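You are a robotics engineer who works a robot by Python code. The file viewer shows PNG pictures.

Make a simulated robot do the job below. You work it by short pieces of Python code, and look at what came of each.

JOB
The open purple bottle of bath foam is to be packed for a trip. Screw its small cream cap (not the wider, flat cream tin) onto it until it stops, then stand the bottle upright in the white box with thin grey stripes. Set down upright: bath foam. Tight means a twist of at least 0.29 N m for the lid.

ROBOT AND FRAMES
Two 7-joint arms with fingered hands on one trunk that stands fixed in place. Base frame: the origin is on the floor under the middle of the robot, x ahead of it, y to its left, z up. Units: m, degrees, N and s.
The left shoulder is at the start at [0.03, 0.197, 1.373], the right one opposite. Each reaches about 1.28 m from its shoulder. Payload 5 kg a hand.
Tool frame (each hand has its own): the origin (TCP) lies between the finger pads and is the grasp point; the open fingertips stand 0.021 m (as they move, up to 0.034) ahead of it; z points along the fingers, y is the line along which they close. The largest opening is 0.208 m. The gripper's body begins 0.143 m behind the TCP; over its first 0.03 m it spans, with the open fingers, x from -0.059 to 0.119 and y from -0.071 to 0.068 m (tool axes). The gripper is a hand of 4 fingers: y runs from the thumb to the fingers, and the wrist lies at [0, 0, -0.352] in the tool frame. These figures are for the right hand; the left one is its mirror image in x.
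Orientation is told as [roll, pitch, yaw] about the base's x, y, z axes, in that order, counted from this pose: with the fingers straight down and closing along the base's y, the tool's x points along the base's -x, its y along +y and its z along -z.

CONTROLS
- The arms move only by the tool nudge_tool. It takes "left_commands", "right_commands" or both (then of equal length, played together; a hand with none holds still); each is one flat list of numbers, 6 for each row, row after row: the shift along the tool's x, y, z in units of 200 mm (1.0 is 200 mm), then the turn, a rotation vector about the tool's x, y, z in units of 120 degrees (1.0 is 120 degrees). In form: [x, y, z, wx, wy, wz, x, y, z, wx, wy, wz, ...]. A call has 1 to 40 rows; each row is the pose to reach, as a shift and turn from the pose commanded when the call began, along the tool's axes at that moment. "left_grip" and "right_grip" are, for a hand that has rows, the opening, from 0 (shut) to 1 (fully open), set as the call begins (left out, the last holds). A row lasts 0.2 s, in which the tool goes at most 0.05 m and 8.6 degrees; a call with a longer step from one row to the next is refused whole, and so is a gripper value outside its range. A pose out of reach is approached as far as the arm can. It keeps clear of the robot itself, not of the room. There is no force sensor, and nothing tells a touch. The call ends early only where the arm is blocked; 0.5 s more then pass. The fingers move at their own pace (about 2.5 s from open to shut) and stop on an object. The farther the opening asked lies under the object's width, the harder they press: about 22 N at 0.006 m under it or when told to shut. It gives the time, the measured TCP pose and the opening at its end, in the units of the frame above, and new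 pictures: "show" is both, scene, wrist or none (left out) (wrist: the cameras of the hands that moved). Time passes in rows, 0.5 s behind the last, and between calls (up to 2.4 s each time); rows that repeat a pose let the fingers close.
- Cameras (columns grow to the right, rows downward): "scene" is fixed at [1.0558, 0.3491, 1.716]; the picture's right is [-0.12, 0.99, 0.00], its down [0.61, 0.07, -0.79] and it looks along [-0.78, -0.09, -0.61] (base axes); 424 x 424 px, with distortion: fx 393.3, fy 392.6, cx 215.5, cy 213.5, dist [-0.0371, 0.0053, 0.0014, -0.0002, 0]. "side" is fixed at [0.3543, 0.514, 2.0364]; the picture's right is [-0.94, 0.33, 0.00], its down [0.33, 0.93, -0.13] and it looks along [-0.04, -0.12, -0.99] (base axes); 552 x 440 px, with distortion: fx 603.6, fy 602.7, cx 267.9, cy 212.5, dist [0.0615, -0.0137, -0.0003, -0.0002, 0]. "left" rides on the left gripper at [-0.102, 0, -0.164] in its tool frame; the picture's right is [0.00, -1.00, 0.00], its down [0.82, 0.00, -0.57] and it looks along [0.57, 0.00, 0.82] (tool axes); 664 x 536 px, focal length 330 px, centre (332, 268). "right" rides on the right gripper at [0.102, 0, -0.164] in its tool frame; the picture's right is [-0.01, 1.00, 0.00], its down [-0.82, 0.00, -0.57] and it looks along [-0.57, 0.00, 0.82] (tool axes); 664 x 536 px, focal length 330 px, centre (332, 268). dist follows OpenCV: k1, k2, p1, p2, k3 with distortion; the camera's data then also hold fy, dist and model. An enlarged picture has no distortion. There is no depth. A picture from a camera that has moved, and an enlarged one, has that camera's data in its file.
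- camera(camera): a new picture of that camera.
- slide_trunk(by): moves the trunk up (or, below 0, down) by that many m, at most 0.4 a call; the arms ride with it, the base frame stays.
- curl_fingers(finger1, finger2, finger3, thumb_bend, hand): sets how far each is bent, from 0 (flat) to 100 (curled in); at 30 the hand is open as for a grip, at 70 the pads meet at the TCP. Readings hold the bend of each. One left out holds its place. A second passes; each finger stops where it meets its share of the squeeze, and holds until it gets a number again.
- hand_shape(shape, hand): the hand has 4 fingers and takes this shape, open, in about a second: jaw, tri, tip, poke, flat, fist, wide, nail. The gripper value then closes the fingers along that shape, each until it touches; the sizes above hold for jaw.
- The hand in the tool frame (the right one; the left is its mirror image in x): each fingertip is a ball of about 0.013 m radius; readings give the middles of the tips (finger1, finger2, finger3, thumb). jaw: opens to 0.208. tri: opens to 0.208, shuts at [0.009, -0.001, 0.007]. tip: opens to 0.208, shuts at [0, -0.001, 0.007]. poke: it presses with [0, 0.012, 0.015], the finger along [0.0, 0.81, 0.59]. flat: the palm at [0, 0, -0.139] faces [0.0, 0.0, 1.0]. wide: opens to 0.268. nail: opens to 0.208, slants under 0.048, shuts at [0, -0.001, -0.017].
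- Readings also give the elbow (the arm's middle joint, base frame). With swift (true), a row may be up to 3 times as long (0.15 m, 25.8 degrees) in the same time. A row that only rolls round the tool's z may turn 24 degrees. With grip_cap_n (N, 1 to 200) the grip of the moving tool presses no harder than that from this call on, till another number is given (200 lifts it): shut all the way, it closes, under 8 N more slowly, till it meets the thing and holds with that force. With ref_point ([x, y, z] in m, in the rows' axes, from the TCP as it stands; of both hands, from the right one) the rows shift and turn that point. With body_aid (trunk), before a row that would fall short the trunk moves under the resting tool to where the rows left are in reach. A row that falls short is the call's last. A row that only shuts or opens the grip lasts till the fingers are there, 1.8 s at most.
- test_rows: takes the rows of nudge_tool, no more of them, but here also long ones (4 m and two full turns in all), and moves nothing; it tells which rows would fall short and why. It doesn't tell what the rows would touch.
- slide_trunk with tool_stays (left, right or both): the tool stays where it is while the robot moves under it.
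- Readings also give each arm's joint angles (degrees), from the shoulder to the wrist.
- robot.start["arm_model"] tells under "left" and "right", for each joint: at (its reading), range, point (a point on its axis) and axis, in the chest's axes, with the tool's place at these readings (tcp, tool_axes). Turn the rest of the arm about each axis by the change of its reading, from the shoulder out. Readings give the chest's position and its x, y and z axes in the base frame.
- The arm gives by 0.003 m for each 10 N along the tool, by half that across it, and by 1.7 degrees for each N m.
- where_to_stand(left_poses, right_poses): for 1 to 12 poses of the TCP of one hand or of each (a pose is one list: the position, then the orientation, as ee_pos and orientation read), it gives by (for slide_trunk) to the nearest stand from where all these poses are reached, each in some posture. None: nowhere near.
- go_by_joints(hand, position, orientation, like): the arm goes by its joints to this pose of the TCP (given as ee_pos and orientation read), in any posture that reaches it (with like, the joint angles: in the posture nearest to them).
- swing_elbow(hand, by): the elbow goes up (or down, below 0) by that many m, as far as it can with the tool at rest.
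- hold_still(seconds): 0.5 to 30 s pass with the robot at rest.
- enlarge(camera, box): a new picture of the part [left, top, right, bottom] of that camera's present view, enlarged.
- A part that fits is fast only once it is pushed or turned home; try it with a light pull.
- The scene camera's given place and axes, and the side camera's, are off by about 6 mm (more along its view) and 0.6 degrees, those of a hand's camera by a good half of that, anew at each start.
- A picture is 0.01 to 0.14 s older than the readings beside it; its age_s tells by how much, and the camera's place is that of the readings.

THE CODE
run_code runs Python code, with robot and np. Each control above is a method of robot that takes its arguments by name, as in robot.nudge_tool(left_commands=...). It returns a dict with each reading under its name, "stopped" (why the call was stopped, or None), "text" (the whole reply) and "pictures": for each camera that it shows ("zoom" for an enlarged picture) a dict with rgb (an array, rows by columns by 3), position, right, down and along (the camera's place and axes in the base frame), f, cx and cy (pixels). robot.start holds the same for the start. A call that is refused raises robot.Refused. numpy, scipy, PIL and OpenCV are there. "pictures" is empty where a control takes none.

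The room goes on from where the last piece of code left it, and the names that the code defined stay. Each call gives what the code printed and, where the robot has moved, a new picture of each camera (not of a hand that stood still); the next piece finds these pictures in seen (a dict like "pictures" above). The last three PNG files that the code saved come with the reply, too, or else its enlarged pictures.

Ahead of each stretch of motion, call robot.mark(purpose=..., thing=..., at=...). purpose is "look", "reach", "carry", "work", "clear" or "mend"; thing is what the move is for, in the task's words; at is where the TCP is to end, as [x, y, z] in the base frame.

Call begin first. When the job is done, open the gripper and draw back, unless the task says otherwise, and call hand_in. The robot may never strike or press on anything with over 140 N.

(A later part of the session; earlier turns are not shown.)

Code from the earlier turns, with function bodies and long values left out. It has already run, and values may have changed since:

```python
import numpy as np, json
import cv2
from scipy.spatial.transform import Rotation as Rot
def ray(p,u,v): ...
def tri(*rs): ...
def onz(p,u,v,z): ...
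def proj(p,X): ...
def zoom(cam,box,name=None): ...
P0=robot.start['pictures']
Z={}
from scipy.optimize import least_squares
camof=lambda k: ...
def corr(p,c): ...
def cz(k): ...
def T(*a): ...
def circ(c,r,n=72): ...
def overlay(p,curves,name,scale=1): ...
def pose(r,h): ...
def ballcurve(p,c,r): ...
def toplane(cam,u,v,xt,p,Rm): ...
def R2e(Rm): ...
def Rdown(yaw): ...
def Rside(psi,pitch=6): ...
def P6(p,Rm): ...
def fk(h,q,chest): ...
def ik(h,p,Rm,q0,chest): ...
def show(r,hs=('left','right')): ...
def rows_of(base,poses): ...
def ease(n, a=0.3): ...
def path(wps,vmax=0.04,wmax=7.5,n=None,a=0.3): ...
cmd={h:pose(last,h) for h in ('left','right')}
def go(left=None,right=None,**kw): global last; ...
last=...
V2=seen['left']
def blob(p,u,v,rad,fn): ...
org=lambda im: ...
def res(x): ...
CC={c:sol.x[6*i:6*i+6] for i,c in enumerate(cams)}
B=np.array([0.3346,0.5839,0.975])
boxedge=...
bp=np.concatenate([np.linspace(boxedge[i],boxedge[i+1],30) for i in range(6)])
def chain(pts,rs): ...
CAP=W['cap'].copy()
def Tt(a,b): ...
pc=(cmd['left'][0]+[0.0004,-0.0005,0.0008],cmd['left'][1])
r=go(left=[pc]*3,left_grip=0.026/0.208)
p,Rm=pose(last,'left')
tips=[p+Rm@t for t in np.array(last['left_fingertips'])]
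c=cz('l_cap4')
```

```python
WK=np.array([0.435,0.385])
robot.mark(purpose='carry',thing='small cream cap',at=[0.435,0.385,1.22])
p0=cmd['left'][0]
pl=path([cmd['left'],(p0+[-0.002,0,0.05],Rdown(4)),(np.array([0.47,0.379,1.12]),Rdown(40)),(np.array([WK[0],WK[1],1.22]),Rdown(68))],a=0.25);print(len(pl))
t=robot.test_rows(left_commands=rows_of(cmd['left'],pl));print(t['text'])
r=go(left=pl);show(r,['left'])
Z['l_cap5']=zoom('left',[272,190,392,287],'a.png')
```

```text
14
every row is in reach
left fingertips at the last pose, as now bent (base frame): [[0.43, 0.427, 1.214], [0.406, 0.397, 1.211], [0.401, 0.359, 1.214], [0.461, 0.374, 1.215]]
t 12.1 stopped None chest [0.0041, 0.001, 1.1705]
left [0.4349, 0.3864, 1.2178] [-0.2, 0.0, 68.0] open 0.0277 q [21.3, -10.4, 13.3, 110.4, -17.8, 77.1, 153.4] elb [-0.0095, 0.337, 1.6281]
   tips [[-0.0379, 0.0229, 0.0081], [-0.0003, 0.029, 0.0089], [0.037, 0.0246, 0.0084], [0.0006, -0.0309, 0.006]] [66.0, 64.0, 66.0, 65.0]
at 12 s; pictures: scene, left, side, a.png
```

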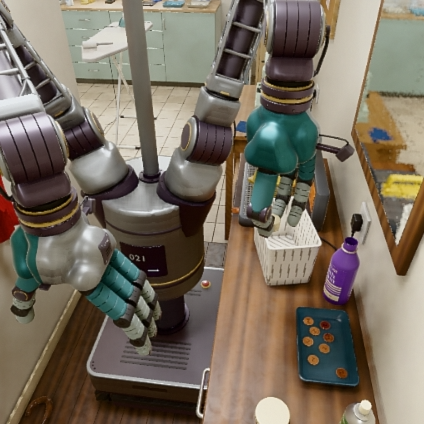

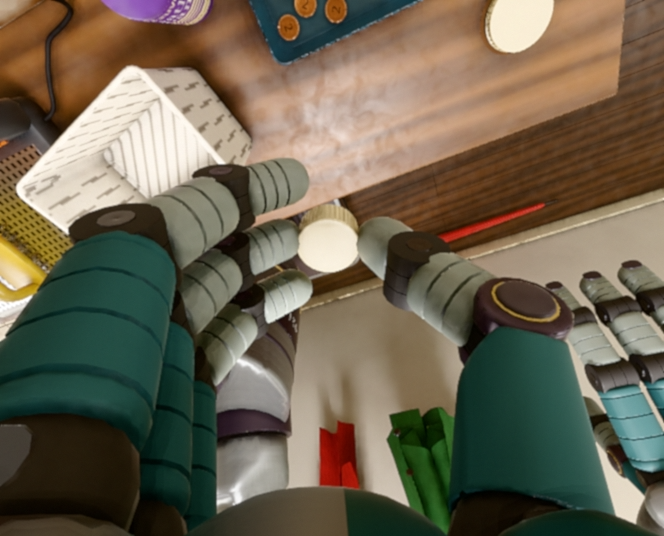

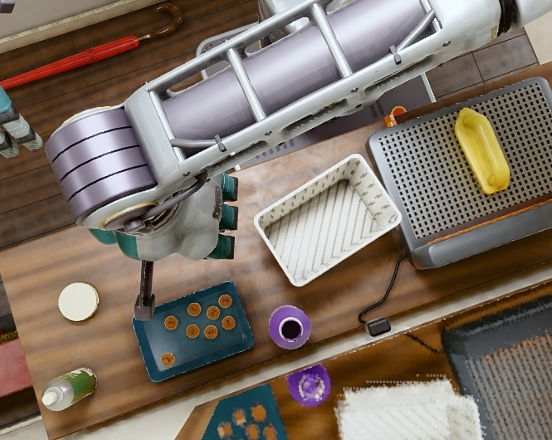

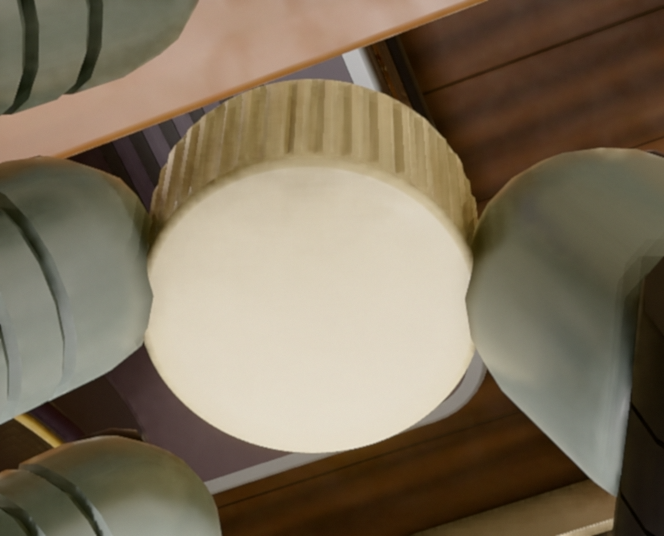

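```python
def hand_spheres(p,Rm,h,op=0.08):
    sx=1 if h=='right' else -1;k=(op-0.08)/2;S_=[]
    F=chain([(.047,-.143),(.084+k*.15,-.073),(.074+k*.65,-.019),(.053+k,.008)],[.017,.017,.015,.013])[::3]
    Tt_=chain([(-.05,-.143),(-.088-k*.1,-.07),(-.064-k*.8,-.022),(-.055-k,.006)],[.019,.018,.016,.015])[::3]
    F=np.r_[F,[[.053+k,.008,.013]]];Tt_=np.r_[Tt_,[[-.055-k,.006,.015]]]
    for x in (-.037,0,.037):S_+=[[x,a,b,c] for a,b,c in F]
    S_+=[[0,a,b,c] for a,b,c in Tt_]
    S_+=[[x,y,z,.04] for x in (-.023,.023) for y in (-.034,0,.034) for z in (-.165,-.195)]
    S_+=[[0,0,z,.048] for z in (-.24,-.28)]+[[0,0,-.352,.065]]
    S_+=[[sx*.108,0,-.17,.02],[sx*.08,0,-.19,.015]]
    S_=np.array(S_);return np.c_[p+S_[:,:3]@Rm.T,S_[:,3]]
def dsph(A,Bs): return float((np.linalg.norm(A[:,None,:3]-Bs[None,:,:3],axis=2)-A[:,None,3]-Bs[None,:,3]).min())
spray=np.array([[.7204,.5574,z,.028] for z in np.arange(.9,1.06,.02)])
PSI=54
Rg=Rside(PSI);G=B-Rg[:,2]*0.009
pre=G-Rg[:,2]*0.06
cmd['right']=pose(last,'right')
def slerp(Ra,Rb,u): return Rot.from_rotvec(u*Rot.from_matrix(Rb@Ra.T).as_rotvec()).as_matrix()@Ra
Ra=cmd['right'][1];Rb=Rside(44,10)
pr=path([cmd['right'],(np.array([0.59,0.24,1.06]),slerp(Ra,Rb,0.55)),(np.array([0.47,0.46,1.0]),Rb),(pre,Rg)],a=0.25);print(len(pr))
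LS=hand_spheres(*pose(last,'left'),'left',0.035)
q=np.array(last['right_joint angles']);ch=np.array(last['chest position'])
for p_,R_ in pr:
    S_=hand_spheres(p_,R_,'right',0.1);q,e,pts=ik('right',p_,R_,q,ch)
    print(p_,'left %.3f spray %.3f low %.3f'%(dsph(S_,LS),dsph(S_,spray),(S_[:,2]-S_[:,3]).min()),q.round(0),round(e,1),pts[3].round(2))
t=robot.test_rows(right_commands=rows_of(cmd['right'],pr+[(G,Rg)]));print(t['text'])
```

```text
21
[0.6482 0.0652 1.1192] left 0.211 spray 0.378 low 1.098 [-23.  35.   8.  84. -22.  74. -50.] 0.0 [ 0.31 -0.2   1.56]
[0.6465 0.0737 1.116 ] left 0.206 spray 0.370 low 1.093 [-23.  37.   9.  82. -20.  75. -50.] 0.0 [ 0.32 -0.2   1.55]
[0.6436 0.0868 1.1111] left 0.199 spray 0.358 low 1.087 [-22.  39.   9.  79. -17.  78. -49.] 0.0 [ 0.34 -0.19  1.54]
[0.6388 0.1049 1.1045] left 0.190 spray 0.342 low 1.079 [-21.  42.  10.  76. -13.  81. -48.] 0.0 [ 0.36 -0.19  1.53]
[0.6317 0.1284 1.0962] left 0.181 spray 0.320 low 1.069 [-20.  46.  11.  72.  -9.  84. -46.] 0.0 [ 0.38 -0.18  1.5 ]
[0.6228 0.1545 1.0873] left 0.173 spray 0.297 low 1.059 [-19.  49.  12.  68.  -4.  86. -44.] 0.0 [ 0.4  -0.17  1.48]
[0.6129 0.1815 1.0784] left 0.167 spray 0.273 low 1.049 [-18.  53.  13.  65.   0.  88. -42.] 0.0 [ 0.41 -0.16  1.46]
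[0.6022 0.2094 1.0695] left 0.164 spray 0.250 low 1.037 [-17.  56.  14.  63.   5.  89. -39.] 0.0 [ 0.43 -0.16  1.44]
[0.5908 0.2381 1.0606] left 0.153 spray 0.226 low 1.026 [-16.  59.  15.  62.   9.  89. -37.] 0.0 [ 0.44 -0.15  1.41]
[0.578  0.2685 1.0514] left 0.142 spray 0.203 low 1.014 [-15.  62.  17.  62.  13.  88. -34.] 0.0 [ 0.45 -0.15  1.39]
[0.563  0.3013 1.0419] left 0.132 spray 0.180 low 1.002 [-14.  65.  18.  63.  18.  85. -32.] 0.0 [ 0.46 -0.14  1.37]
[0.5459 0.3355 1.0322] left 0.124 spray 0.159 low 0.989 [-12.  67.  20.  65.  22.  82. -31.] 0.0 [ 0.47 -0.14  1.35]
[0.5272 0.3702 1.0227] left 0.120 spray 0.143 low 0.977 [-12.  70.  22.  67.  27.  78. -30.] 0.0 [ 0.48 -0.14  1.33]
[0.5071 0.4045 1.0137] left 0.116 spray 0.130 low 0.966 [-11.  73.  23.  69.  31.  75. -30.] 0.0 [ 0.49 -0.13  1.31]
[0.4861 0.4372 1.0054] left 0.107 spray 0.121 low 0.956 [-11.  75.  25.  71.  34.  72. -31.] 0.0 [ 0.49 -0.12  1.29]
[0.4642 0.4677 0.9982] left 0.097 spray 0.120 low 0.947 [-13.  78.  26.  70.  35.  70. -31.] 0.0 [ 0.49 -0.1   1.27]
[0.4412 0.4943 0.9923] left 0.092 spray 0.128 low 0.941 [-15.  81.  27.  68.  36.  71. -31.] 0.0 [ 0.49 -0.08  1.25]
[0.4212 0.5147 0.9879] left 0.093 spray 0.127 low 0.937 [-17.  84.  27.  64.  35.  73. -30.] 0.0 [ 0.48 -0.05  1.24]
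[0.4056 0.5295 0.9849] left 0.098 spray 0.119 low 0.934 [-19.  87.  28.  61.  35.  76. -29.] 0.0 [ 0.48 -0.03  1.22]
[0.3951 0.5391 0.9831] left 0.102 spray 0.116 low 0.932 [-21.  88.  28.  58.  34.  77. -29.] 0.0 [ 0.47 -0.01  1.22]
[0.3901 0.5436 0.9822] left 0.105 spray 0.114 low 0.932 [-22.  89.  28.  57.  34.  78. -29.] 0.0 [ 0.47 -0.    1.21]
every row is in reach
right fingertips at the last pose, as now bent (base frame): [[0.398, 0.679, 1.013], [0.401, 0.677, 0.977], [0.405, 0.675, 0.94], [0.266, 0.485, 0.977]]
at 12 s; pictures: scene, side
```

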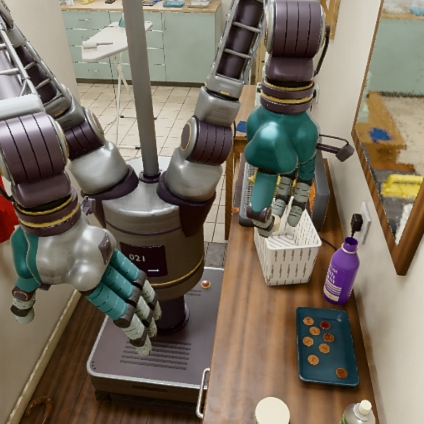

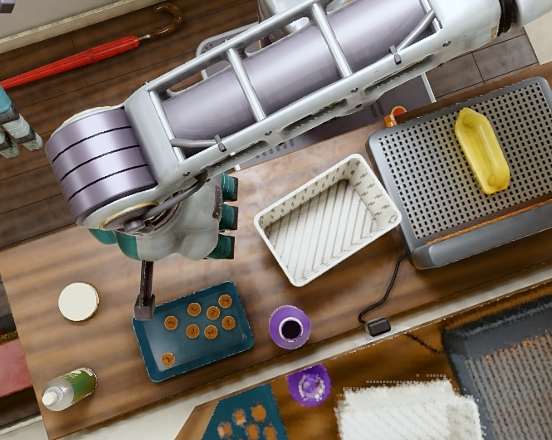

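```python
robot.mark(purpose='reach',thing='purple bottle of bath foam',at=[float(a) for a in G])
r=go(right=pr,right_grip=0.078/0.208);show(r)
print(pre,R2e(Rg))
Z['d_pre']=zoom('side',[160,230,360,390])
Z['r_pre']=robot.camera(camera='right')['pictures']['right']
p,Rm=pose(last,'right');tips=[p+Rm@t for t in np.array(last['right_fingertips'])]
c=cz('d_pre')
overlay(c,[ballcurve(c,t,rr) for t,rr in zip(tips,(.013,.013,.013,.015))],'a.png',2)
c=cz('r_pre')
overlay(c,[circ([B[0],B[1],z],rr) for z,rr in ((.887,.034),(1.012,.034),(1.064,.0195),(1.0845,.016))]+[ballcurve(c,t,rr) for t,rr in zip(tips,(.013,.013,.013,.015))],'b.png',1.5)
```

```text
t 17.4 stopped None chest [0.0028, 0.0034, 1.1719]
left [0.4341, 0.3855, 1.2198] [-0.2, 0.1, 67.9] open 0.0279 q [21.2, -10.4, 13.5, 110.5, -17.9, 77.1, 153.6] elb [-0.0092, 0.3386, 1.6313]
   tips [[-0.0368, 0.0241, 0.0081], [-0.0003, 0.029, 0.0089], [0.037, 0.0246, 0.0084], [0.0006, -0.0309, 0.006]] [66.0, 64.0, 66.0, 64.0]
right [0.3886, 0.5445, 0.9843] [-3.1, 83.9, -39.0] open 0.0784 q [-21.4, 87.8, 27.9, 58.4, 34.3, 77.5, -28.7] elb [0.4701, -0.0075, 1.223]
   tips [[0.0372, 0.051, 0.008], [0.0002, 0.0524, 0.0077], [-0.0371, 0.0518, 0.008], [-0.0005, -0.054, 0.0062]] [55.0, 55.0, 55.0, 55.0]
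[0.3901 0.5436 0.9822] [  0.  84. -36.]
at 17 s; pictures: scene, right, side, a.png, b.png
```

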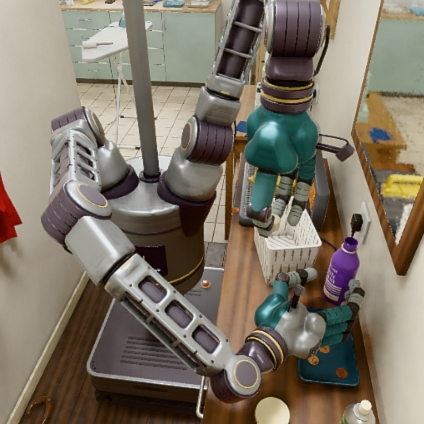

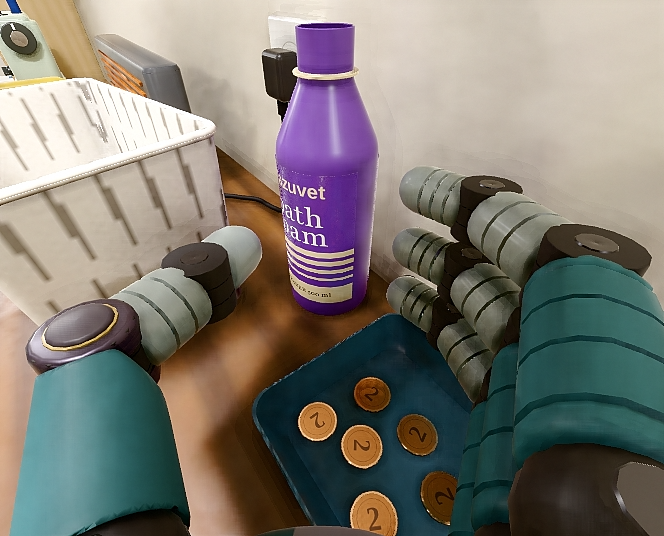

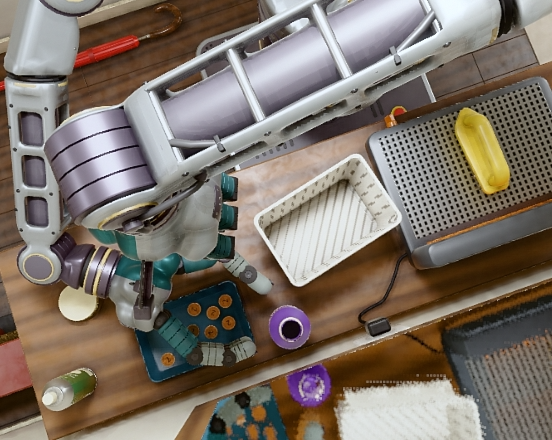

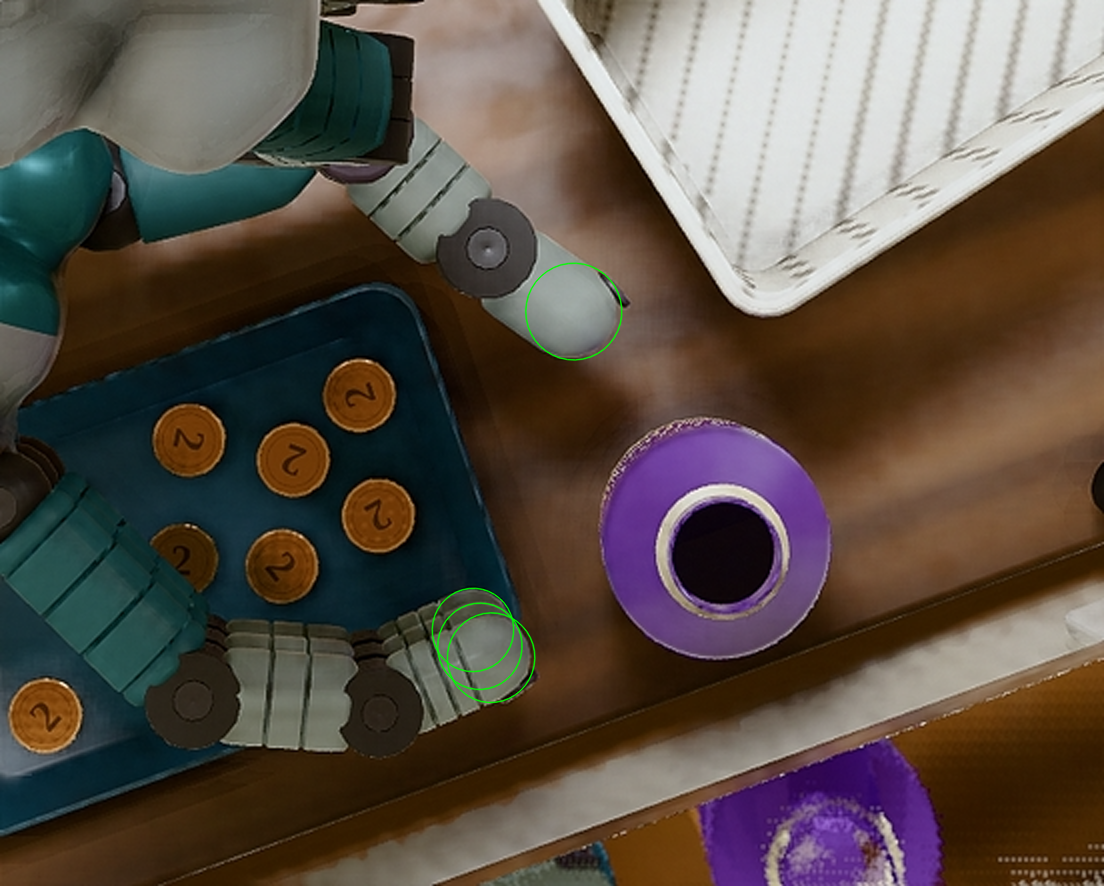

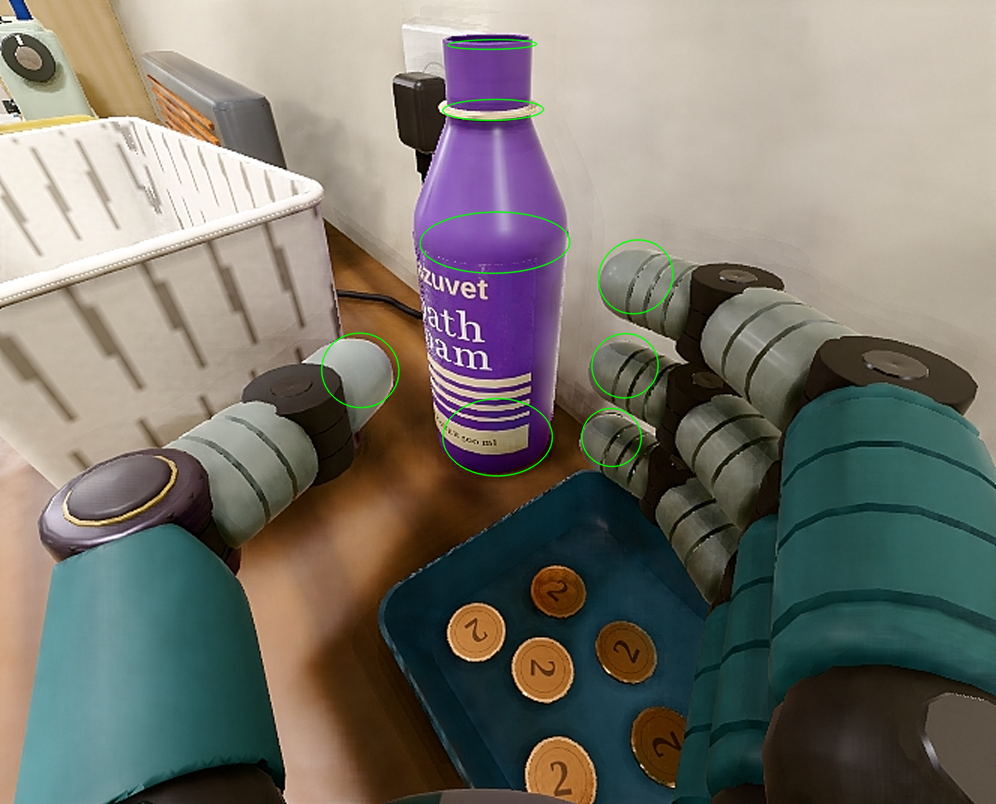

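```python
c=cz('d_pre');p,Rm=pose(last,'right')
def tp(u,v,xt): return toplane(c,(u-.5)/2,(v-.5)/2,xt,p,Rm)
TO=np.array([tp(u,v,0.005) for u,v in [(412,118),(490,195),(515,207),(533,230),(600,268),(620,285),(630,304),(620,330),(600,353),(574,360),(545,352)]])
FO=np.array([tp(u,v,0.04) for u,v in [(192,748),(345,751),(380,757),(410,742),(425,731),(505,700),(530,690),(537,675),(533,645),(515,620),(491,613)]])
print(TO[:,1:],FO[:,1:])
print('bottle',[onz(c,(u-.5)/2,(v-.5)/2,1.02) for u,v in [(600,545),(830,545),(716,659)]],onz(c,(724-.5)/2,(555-.5)/2,1.086))
for psi,back,lat in [(54,.009,0),(54,.010,0),(54,.010,.001),(52,.010,.001),(56,.010,0),(54,.012,0.001),(57,.011,0)]:
    R_=Rside(psi);g=B-R_[:,2]*back+R_[:,1]*lat
    th=g+TO@R_.T;f=g+FO@R_.T
    th=np.concatenate([np.linspace(th[i],th[i+1],10) for i in range(len(th)-1)])
    from matplotlib.path import Path
    poly=Path(np.r_[boxedge,[[0.2,0.4]]]);dd=np.linalg.norm(th[:,None,:2]-bp[None],axis=2).min(1)*np.where(poly.contains_points(th[:,:2]),-1,1)
    print(psi,back,lat,'wall %.4f  box rim outline %.4f'%(0.649-f[:,1].max(),dd.min()))
```

```text
[[-0.0967 -0.0598]
 [-0.0809 -0.0296]
 [-0.0796 -0.0211]
 [-0.0744 -0.0136]
 [-0.0691  0.0098]
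 [-0.0659  0.0173]
 [-0.0611  0.022 ]
 [-0.0525  0.0213]
 [-0.044   0.0173]
 [-0.0396  0.0102]
 [-0.0394  0.0008]] [[ 0.0998 -0.0691]
 [ 0.0885 -0.0258]
 [ 0.0873 -0.0154]
 [ 0.0808 -0.0081]
 [ 0.0765 -0.0048]
 [ 0.0615  0.0154]
 [ 0.0567  0.0217]
 [ 0.0519  0.0225]
 [ 0.0438  0.0188]
 [ 0.0383  0.0115]
 [ 0.0383  0.0041]]
bottle [array([0.3674, 0.5728, 1.02  ]), array([0.3026, 0.5955, 1.02  ]), array([0.3459, 0.6157, 1.02  ])] [0.3349 0.583  1.086 ]
Traceback (most recent call last):
  File "code24", line 12, in <module>
    from matplotlib.path import Path
ModuleNotFoundError: No module named 'matplotlib'
at 17 s; pictures: none, as the robot has not moved
```

```python
poly=(np.r_[boxedge,[[0.2,0.4]]]*1000).astype(np.float32)
B=np.array([0.3348,0.5837,0.975])
for psi,back,lat in [(54,.009,0),(54,.010,0),(54,.010,.001),(52,.010,.001),(50,.010,.002),(56,.010,0),(54,.012,0.001),(57,.011,0)]:
    R_=Rside(psi);g=B-R_[:,2]*back+R_[:,1]*lat
    th=g+TO@R_.T;f=g+FO@R_.T
    th=np.concatenate([np.linspace(th[i],th[i+1],10) for i in range(len(th)-1)])
    dd=[-cv2.pointPolygonTest(poly,(float(a[0]*1000),float(a[1]*1000)),True) for a in th]
    print(psi,back,lat,'wall %.4f  box rim outline %.1f mm'%(0.649-f[:,1].max(),min(dd)))
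# the wall, from the right camera and the others
Z['r_plate']=zoom('right',[240,0,400,129],'a.png')
Z['r_boxc']=zoom('right',[120,100,300,245],'b.png')
```

```text
54 0.009 0 wall 0.0064  box rim outline -3.6 mm
54 0.01 0 wall 0.0070  box rim outline -3.3 mm
54 0.01 0.001 wall 0.0062  box rim outline -2.3 mm
52 0.01 0.001 wall 0.0086  box rim outline -3.3 mm
50 0.01 0.002 wall 0.0102  box rim outline -3.4 mm
56 0.01 0 wall 0.0047  box rim outline -2.4 mm
54 0.012 0.001 wall 0.0074  box rim outline -2.0 mm
57 0.011 0 wall 0.0040  box rim outline -1.8 mm
at 17 s; pictures: a.png, b.png
```

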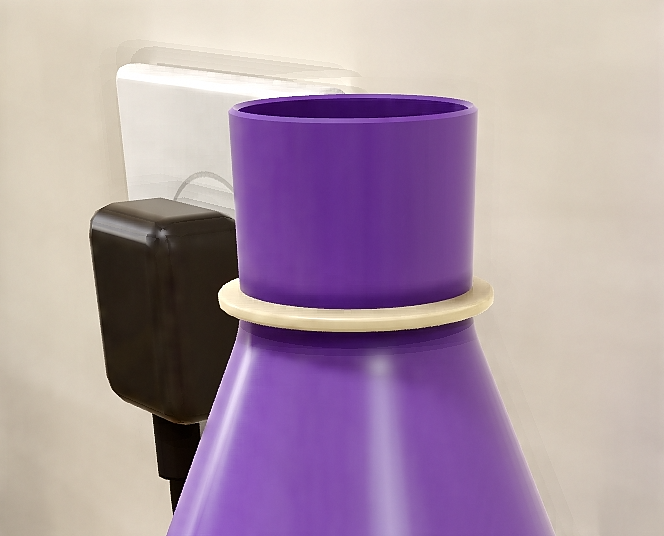

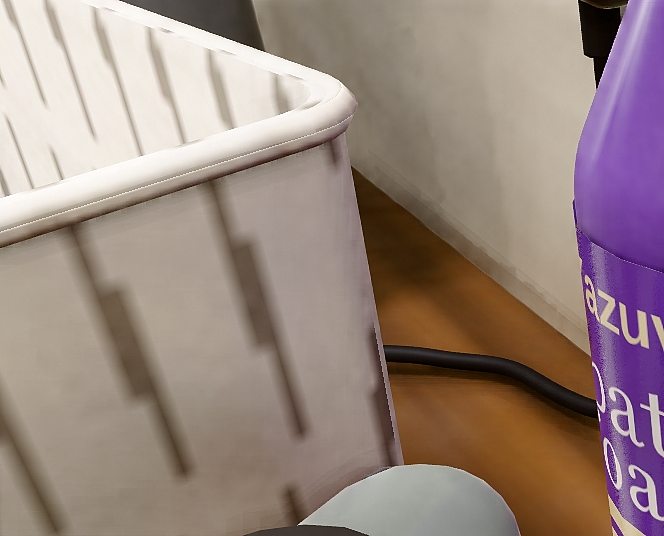

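```python
c=cz('r_boxc');Rg=Rside(54)
for u,v in [(357,105),(346,140),(375,305),(402,465)]:
    o,d=ray(c,u,v);n=np.array([Rg[0,2],Rg[1,2],0]);X=o+d*((np.array([0.3,0.524,1])-o)@n)/(d@n);print(X,(X-B)@Rg[:,1])
G=B-Rg[:,2]*0.008+Rg[:,1]*0.002
cmd['right']=pose(last,'right')
pr=path([cmd['right'],(G,Rg)],vmax=0.012,a=0.35);print(len(pr),G)
r=go(right=pr);show(r,['right'])
Z['d_g']=zoom('side',[220,255,360,367],'a.png')
```

```text
[0.2993 0.523  1.0354] -0.06993575347786796
[0.2974 0.5204 1.0296] -0.07321444822175138
[0.2962 0.5188 0.9989] -0.07521980133998664
[0.2947 0.5167 0.9629] -0.07780422117847736
7 [0.3424 0.5806 0.9758]
t 19.3 stopped None chest [0.0027, 0.0035, 1.1719]
right [0.3426, 0.5786, 0.9758] [2.8, 84.0, -32.9] open 0.0784 q [-23.8, 89.0, 29.3, 60.9, 35.2, 72.7, -30.3] elb [0.4572, 0.0149, 1.222]
   tips [[0.0372, 0.051, 0.008], [0.0002, 0.0524, 0.0077], [-0.0371, 0.0518, 0.008], [-0.0005, -0.054, 0.0062]] [55.0, 55.0, 55.0, 55.0]
at 19 s; pictures: scene, right, side, a.png
```

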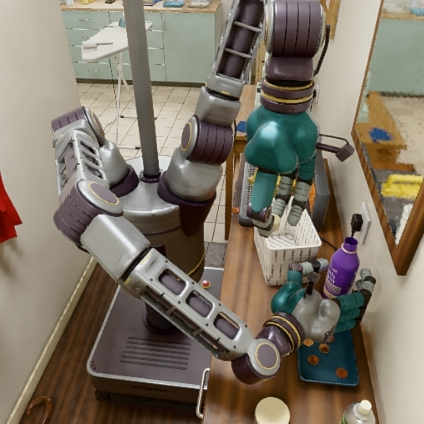

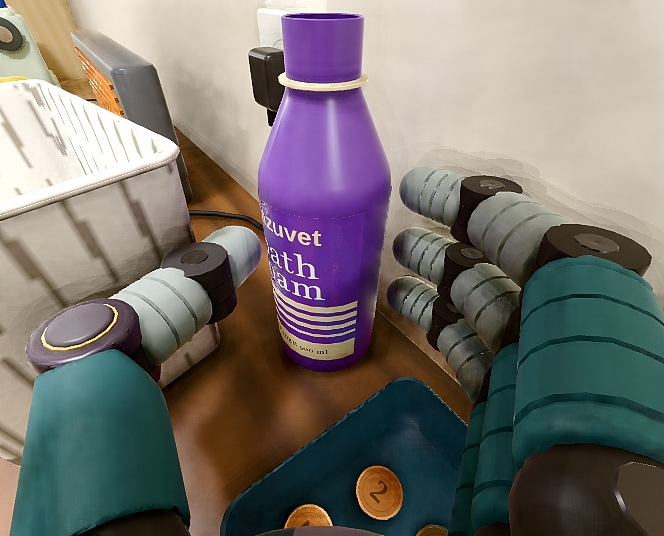

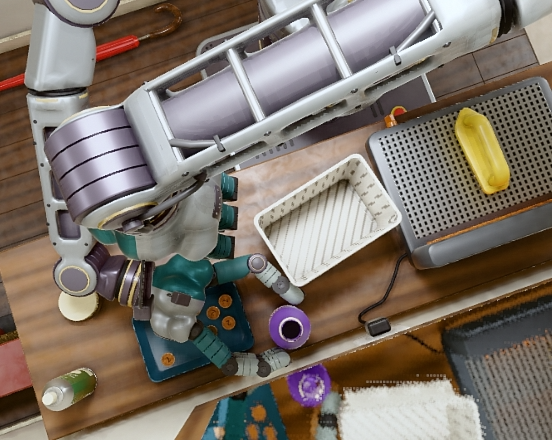

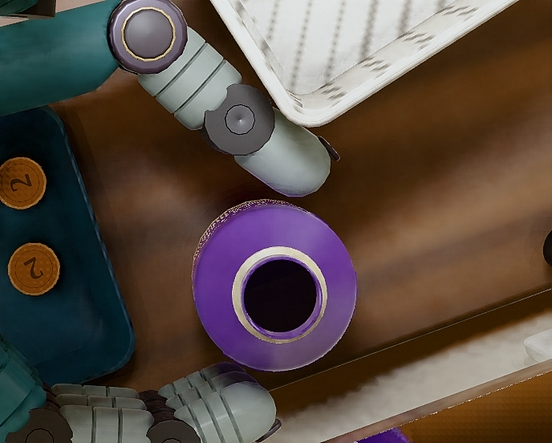

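```python
r=go(right=[cmd['right']]*3,right_grip=0.056/0.208);show(r,['right'])
Z['d_g2']=zoom('side',[220,255,360,367],'a.png')
```

```text
t 20.8 stopped None chest [0.0027, 0.0036, 1.1719]
right [0.3425, 0.5788, 0.9756] [2.9, 84.0, -32.9] open 0.0612 q [-23.8, 89.0, 29.3, 60.9, 35.2, 72.6, -30.4] elb [0.4605, 0.0159, 1.2189]
   tips [[0.0369, 0.0436, 0.0082], [0.0003, 0.0432, 0.0079], [-0.0371, 0.0421, 0.0083], [0.0005, -0.0453, 0.0048]] [58.0, 58.0, 58.0, 58.0]
at 21 s; pictures: scene, right, side, a.png
```

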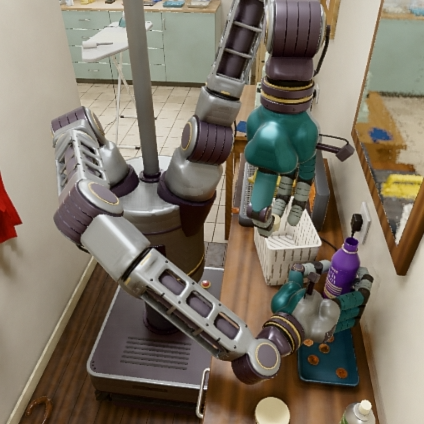

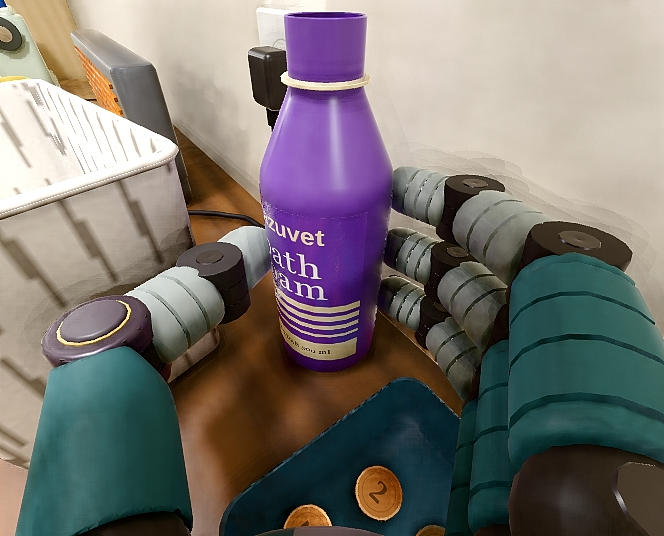

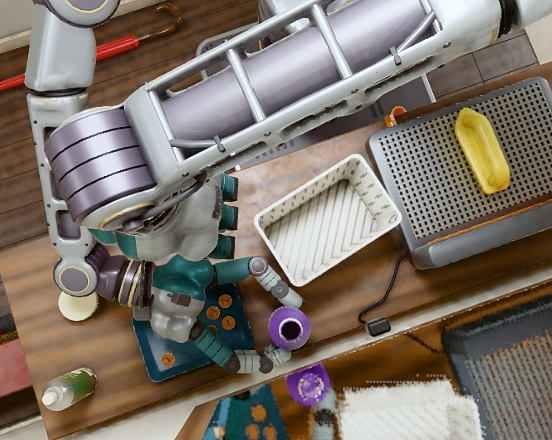

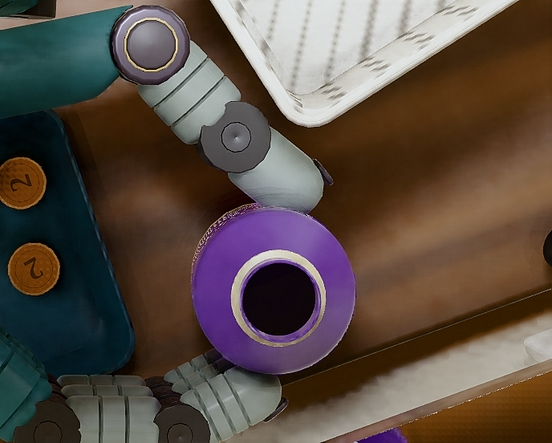

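```python
g0,Rg0=cmd['right']
Bc=np.array([0.335,0.5845,0.975])
def held(xy,dz,psi):
    Q=Rot.from_euler('z',psi-54,degrees=True).as_matrix()
    return np.array([xy[0],xy[1],Bc[2]+dz])+Q@(g0-Bc),Q@Rg0
wps=[cmd['right'],held((0.349,0.574),0.022,54),held((0.392,0.538),0.042,51),held((0.430,0.45),0.040,35),held(WK,0.014,25),held(WK,-0.0005,25)]
pr=path(wps,vmax=0.022,wmax=4,a=0.25);print(len(pr))
LS=hand_spheres(*pose(last,'left'),'left',0.035)
for p_,R_ in pr:
    S_=hand_spheres(p_,R_,'right',0.064)
    dd=min(-cv2.pointPolygonTest(poly,(float(a[0]*1000),float(a[1]*1000)),True)-a[3]*1000 for a in S_)
    print(p_,'left %.3f box %.0f wall %.3f'%(dsph(S_,LS),dd,(0.649-S_[:,1]-S_[:,3]).min()))
t=robot.test_rows(right_commands=rows_of(cmd['right'],pr));print(t['text'])
if 'every row' in t['text']:
    robot.mark(purpose='carry',thing='purple bottle of bath foam',at=[float(a) for a in pr[-1][0]])
    r=go(right=pr,right_grip=0.050/0.208);show(r)
    Z['r_w']=robot.camera(camera='right')['pictures']['right']
    Z['l_w']=zoom('left',[252,110,412,290],'a.png')
    Z['s_w']=zoom('scene',[215,195,335,315],'b.png')
```

```text
20
[0.3438 0.5797 0.9787] left 0.099 box 3 wall 0.007
[0.3468 0.5775 0.9846] left 0.094 box 5 wall 0.010
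[0.3517 0.5738 0.9927] left 0.089 box 7 wall 0.013
[0.3594 0.5678 1.0003] left 0.085 box 11 wall 0.019
[0.3716 0.559  1.0081] left 0.083 box 18 wall 0.029
[0.3853 0.5484 1.0145] left 0.083 box 28 wall 0.040
[0.3971 0.5366 1.0177] left 0.076 box 36 wall 0.053
[0.4059 0.5235 1.0178] left 0.071 box 41 wall 0.068
[0.4144 0.5085 1.0176] left 0.066 box 45 wall 0.085
[0.4221 0.4923 1.0174] left 0.063 box 48 wall 0.104
[0.4286 0.4754 1.0169] left 0.065 box 49 wall 0.122
[0.4334 0.4584 1.0164] left 0.070 box 49 wall 0.141
[0.4359 0.4421 1.0157] left 0.078 box 47 wall 0.159
[0.4374 0.4228 1.013 ] left 0.092 box 45 wall 0.180
[0.4385 0.4019 1.0075] left 0.111 box 47 wall 0.202
[0.4393 0.3856 1.    ] left 0.128 box 52 wall 0.220
[0.4396 0.3786 0.9927] left 0.138 box 55 wall 0.228
[0.4396 0.378  0.9858] left 0.142 box 56 wall 0.228
[0.4396 0.378  0.9788] left 0.147 box 56 wall 0.228
[0.4396 0.378  0.9753] left 0.149 box 56 wall 0.228
every row is in reach
right fingertips at the last pose, as now bent (base frame): [[0.474, 0.405, 1.01], [0.476, 0.402, 0.973], [0.477, 0.398, 0.937], [0.397, 0.362, 0.973]]
t 25.0 stopped None chest [0.0022, 0.0014, 1.1691]
left [0.4344, 0.3855, 1.2197] [-0.2, 0.0, 67.9] open 0.0279 q [21.3, -10.4, 13.4, 110.3, -17.8, 77.3, 153.3] elb [-0.0096, 0.3372, 1.6307]
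   tips [[-0.0368, 0.0241, 0.0081], [-0.0003, 0.029, 0.0089], [0.037, 0.0246, 0.0084], [0.0006, -0.0309, 0.006]] [66.0, 64.0, 66.0, 64.0]
right [0.4401, 0.3765, 0.976] [-0.6, 84.5, -65.3] open 0.0614 q [7.3, 69.2, 31.9, 104.3, 48.5, 46.1, -52.4] elb [0.4897, -0.278, 1.2863]
   tips [[0.0369, 0.0436, 0.0082], [0.0003, 0.0432, 0.0079], [-0.0371, 0.0421, 0.0083], [0.0005, -0.0453, 0.0048]] [58.0, 58.0, 59.0, 58.0]
at 25 s; pictures: scene, right, side, a.png, b.png
```

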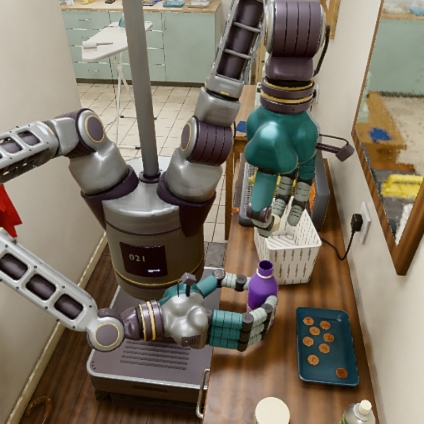

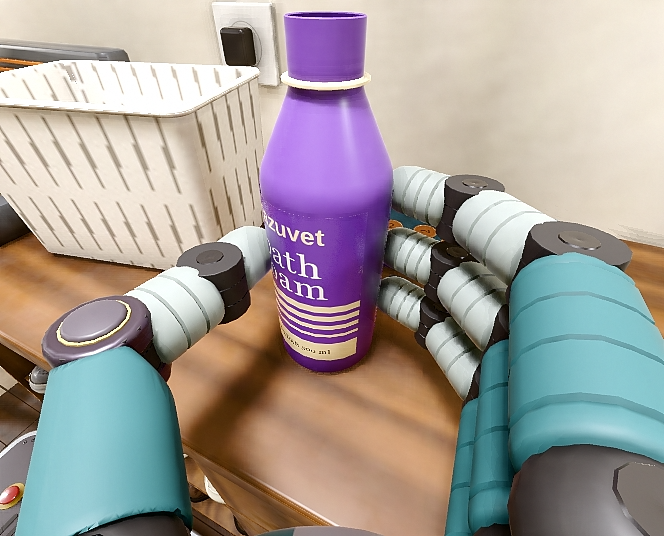

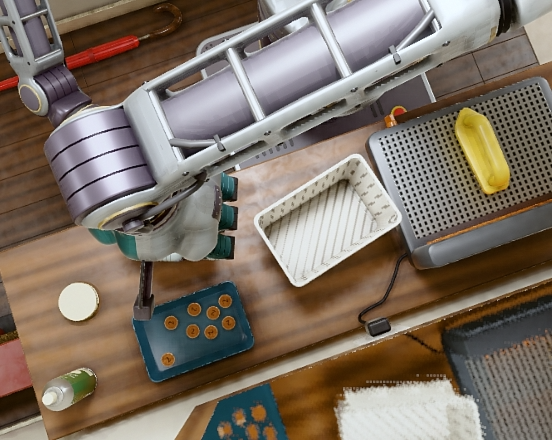

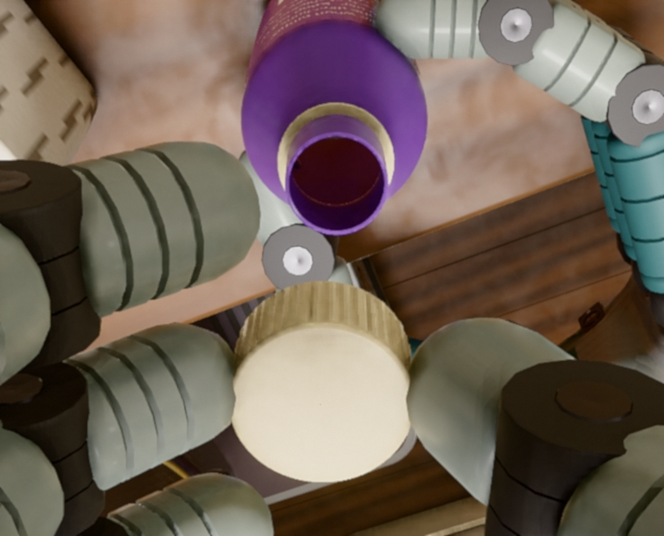

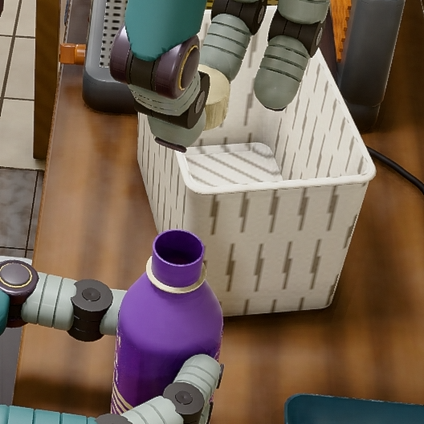

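```python
from scipy.ndimage import map_coordinates, gaussian_filter
Z['r_w2']=zoom('right',[266,0,386,97],'c.png')
Z['l_m']=zoom('left',[298,128,370,186])
Z['s_m']=zoom('scene',[245,252,287,294])
Z['l_cap6']=zoom('left',[272,190,392,287])
print(T(('l_w',337,184),('s_w',178.5,247),('r_w',326,14.5)),T(('l_w',337,184),('s_w',178.5,247)))
def circ3(c,r,n,t):
    n=np.array(n,float)/np.linalg.norm(n);a=np.cross([0,1,0],n);a/=np.linalg.norm(a);b=np.cross(n,a)
    return np.array(c)+r*(np.outer(np.cos(t),a)+np.outer(np.sin(t),b))
def snap(p,uv,w=8,sg=1.0):
    im=gaussian_filter(p['rgb'].astype(float),(sg,sg,0));tg=np.gradient(uv,axis=0);nn=np.c_[tg[:,1],-tg[:,0]];nn/=np.linalg.norm(nn,axis=1)[:,None]
    ss=np.arange(-w,w+.01,.25);out=[]
    for a,b in zip(uv,nn):
        P=a+np.outer(ss,b);v=np.stack([map_coordinates(im[...,k],[P[:,1],P[:,0]],order=1) for k in range(3)],1)
        g=np.linalg.norm(np.gradient(v,axis=0),axis=1);g=np.convolve(g,np.ones(5)/5,'same');out.append(P[g.argmax()])
    return np.array(out)
def dcurve(pts,uv):
    a=uv[:-1];d=uv[1:]-a;t=np.clip(((pts[:,None]-a)*d).sum(2)/(d*d).sum(1),0,1);e=pts[:,None]-(a+t[...,None]*d);k=np.linalg.norm(e,axis=2).argmin(1);i=np.arange(len(pts))
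    return (e[i,k,0]*d[k,1]-e[i,k,1]*d[k,0])/np.linalg.norm(d[k],axis=1)
M=T(('l_w',337,184),('s_w',178.5,247))[0]
overlay(cz('l_m'),[circ(M,.016),circ(M-[0,0,.023],.019)],'a.png');overlay(cz('s_m'),[circ(M,.016),circ(M-[0,0,.023],.019)],'b.png',1.5)
overlay(cz('r_w2'),[circ(M,.016),circ(M-[0,0,.023],.019)],'c.png')
```

```text
(array([0.4349, 0.385 , 1.0842]), [0.0009, 0.0017, 0.0017]) (array([0.4343, 0.3848, 1.0812]), [0.0002, 0.0002])
at 25 s; pictures: a.png, b.png, c.png
```

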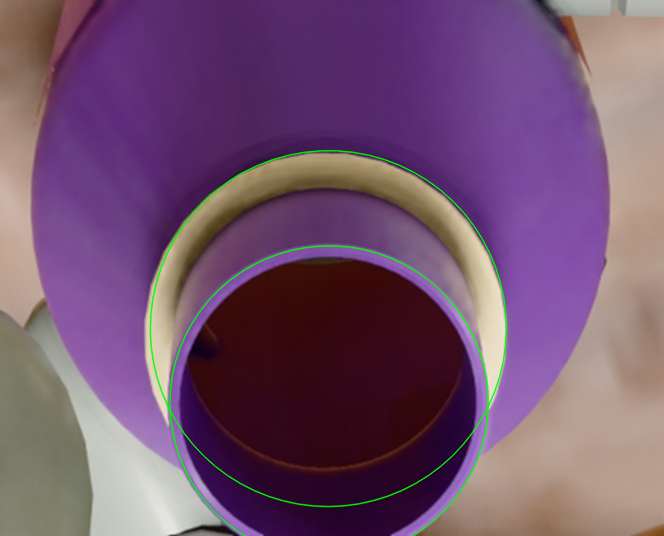

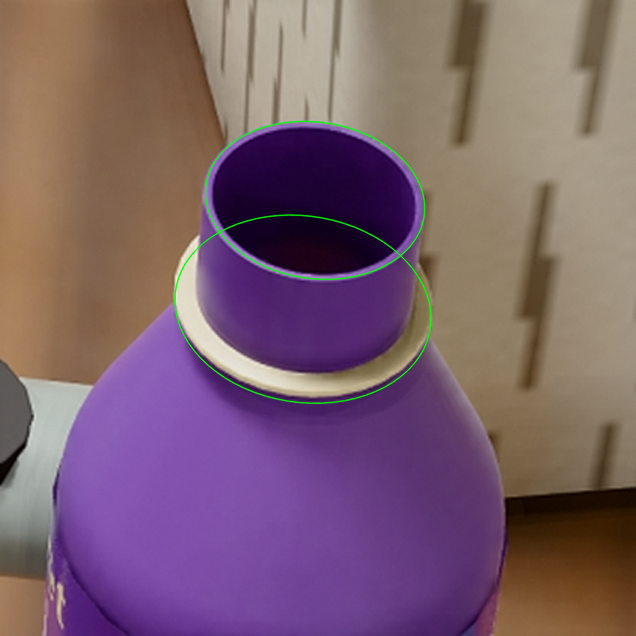

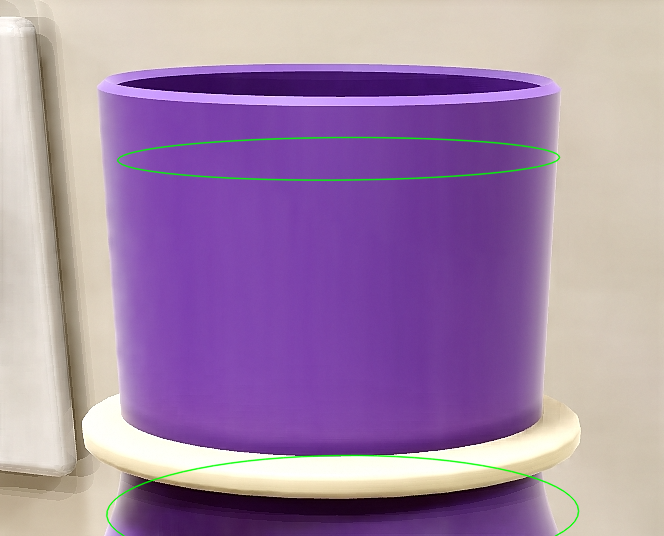

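```python
p,Rm=pose(last,'left');q=Z['l_cap6']
print(Rm.T@(q['position']-p),Rm.T@q['right'],Rm.T@q['down'],Rm.T@q['along'])
p_s,R_s=pose(robot.start,'left');q=P0['left'];print(R_s.T@(q['position']-p_s),R_s.T@q['right'],R_s.T@q['down'],R_s.T@q['along'])
def toolcam(q):
    t=dict(q);t['position']=np.array([-.102,0,-.164]);a=np.array([0.5715,0,0.8206]);r_=np.array([0.0034,-1,0.]);r_-=a*(r_@a);r_/=np.linalg.norm(r_)
    t['along']=a;t['right']=r_;t['down']=np.cross(a,r_);return corr(t,CC['left'])
def capcurves(x,R_=.019,H=.019,tt=None):
    n=np.array([x[3],x[4],1.]);n/=np.linalg.norm(n);c=np.array(x[:3])
    t=np.linspace(0,2*np.pi,200) if tt is None else tt
    return circ3(c,R_,n,t),circ3(c+n*H,R_,n,t)
def fitcap(q,x0,name=None,fix=None,R_=.019,H=.019,w0=14):
    c=toolcam(q);x=np.array(x0,float)
    far=np.radians(np.linspace(-65,65,40));near=np.radians(np.linspace(115,245,40))
    for w in (w0,8,5):
        e1=snap(c,proj(c,capcurves(x,R_,H,far)[0]),w);e2=snap(c,proj(c,capcurves(x,R_,H,near)[1]),w);e3=snap(c,proj(c,capcurves(x,R_,H,near)[0]),w,2.0)
        def f(x):
            a,b=capcurves(x,R_,H);a,b=proj(c,a),proj(c,b)
            return np.r_[dcurve(e1,a),dcurve(e2,b),0.3*dcurve(e3,a)]
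        r_=least_squares(f,x,loss='soft_l1',x_scale=[.001,.001,.001,.02,.02]);x=r_.x
    if name: overlay(c,list(capcurves(x,R_,H)),name)
    return x,np.sqrt(np.mean(r_.fun**2))
x,e=fitcap(Z['l_cap6'],[0.0005,0.0015,0.006,0,0],'a.png');print(x,np.degrees(x[3:]),e)
x2,e=fitcap(Z['l_cap3'],[0.0005,0.0,0.006,0,0],'b.png',w0=8);print('on table',x2,np.degrees(x2[3:]),e)
XC=x
```

```text
[-0.1036  0.0017 -0.1625] [-0.0048 -1.      0.0025] [ 0.8203 -0.0055 -0.5719] [ 0.5719 -0.0006  0.8203]
[-0.1008 -0.0006 -0.1627] [-0.0034 -1.     -0.0007] [ 0.8209 -0.0023 -0.5712] [ 0.5712 -0.0026  0.8209]
[-0.0011  0.0015  0.0025  0.0955  0.0276] [5.472  1.5837] 2.2472380839325874
on table [ 0.0009 -0.0008  0.0057  0.0007  0.0035] [0.0373 0.2   ] 0.5405162573122636
at 25 s; pictures: a.png, b.png
```

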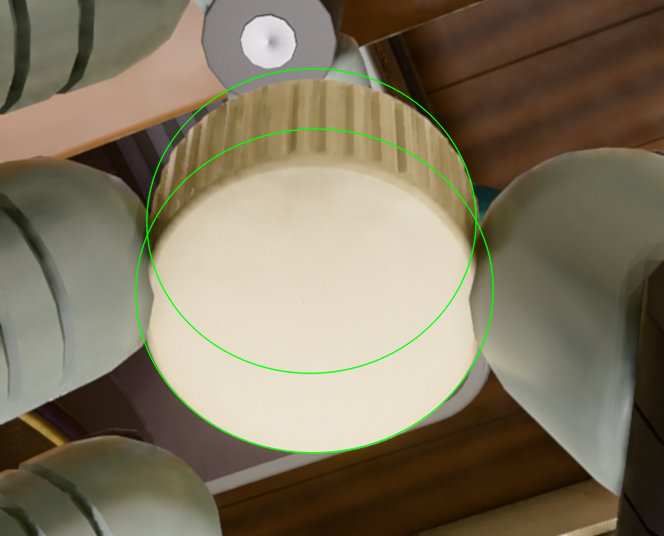

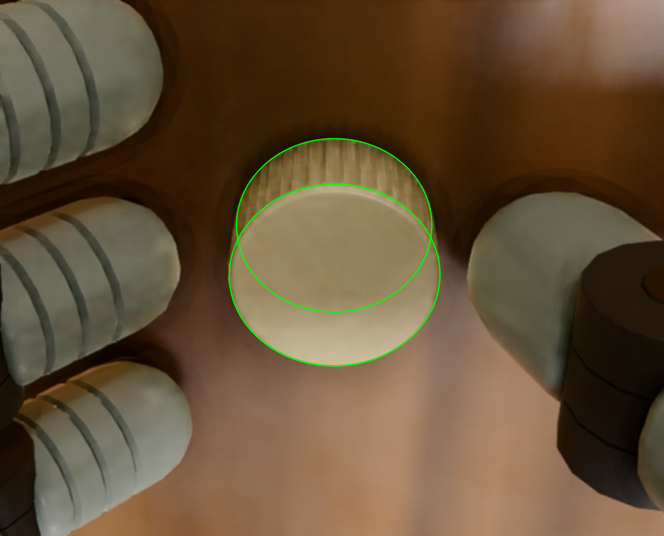

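```python
def toolcam(q):
    t=dict(q);t['position']=np.array([-.102,0,-.1635]);a=np.array([0.5715,-0.0016,0.8206]);a/=np.linalg.norm(a);r_=np.array([-0.004,-1,0.001]);r_-=a*(r_@a);r_/=np.linalg.norm(r_)
    t['along']=a;t['right']=r_;t['down']=np.cross(a,r_);return corr(t,CC['left'])
c=toolcam(Z['l_cap5'])
e1=np.array([(160,376),(200,417),(250,443),(311,452),(370,443),(420,417),(460,376)],float)
e2=np.array([(165,168),(200,120),(250,91),(312,79),(370,88),(420,116),(460,165)],float)
e3=np.array([(170,225),(220,180),(311,157),(400,178),(450,222)],float)
def f(x):
    a,b=capcurves(x);a,b=proj(c,a),proj(c,b);return np.r_[dcurve(e1,a),dcurve(e2,b),0.3*dcurve(e3,a)]
x0=least_squares(f,[0.001,0.001,0.006,0,0],x_scale=[.001,.001,.001,.02,.02]).x;print(x0,np.degrees(x0[3:]))
x,e=fitcap(Z['l_cap5'],x0,'a.png',w0=5);print(x,np.degrees(x[3:]),e)
x6,e=fitcap(Z['l_cap6'],x,'b.png',w0=4);print(x6,np.degrees(x6[3:]),e)
```

```text
[ 0.0037  0.0019  0.008  -0.0054 -0.0136] [-0.3115 -0.7772]
[ 0.0036  0.0016  0.007  -0.0425  0.0034] [-2.437   0.1953] 1.0295080627965323
[ 0.0037  0.0013  0.007  -0.0452  0.0074] [-2.5892  0.423 ] 0.826984330852574
at 25 s; pictures: a.png, b.png
```

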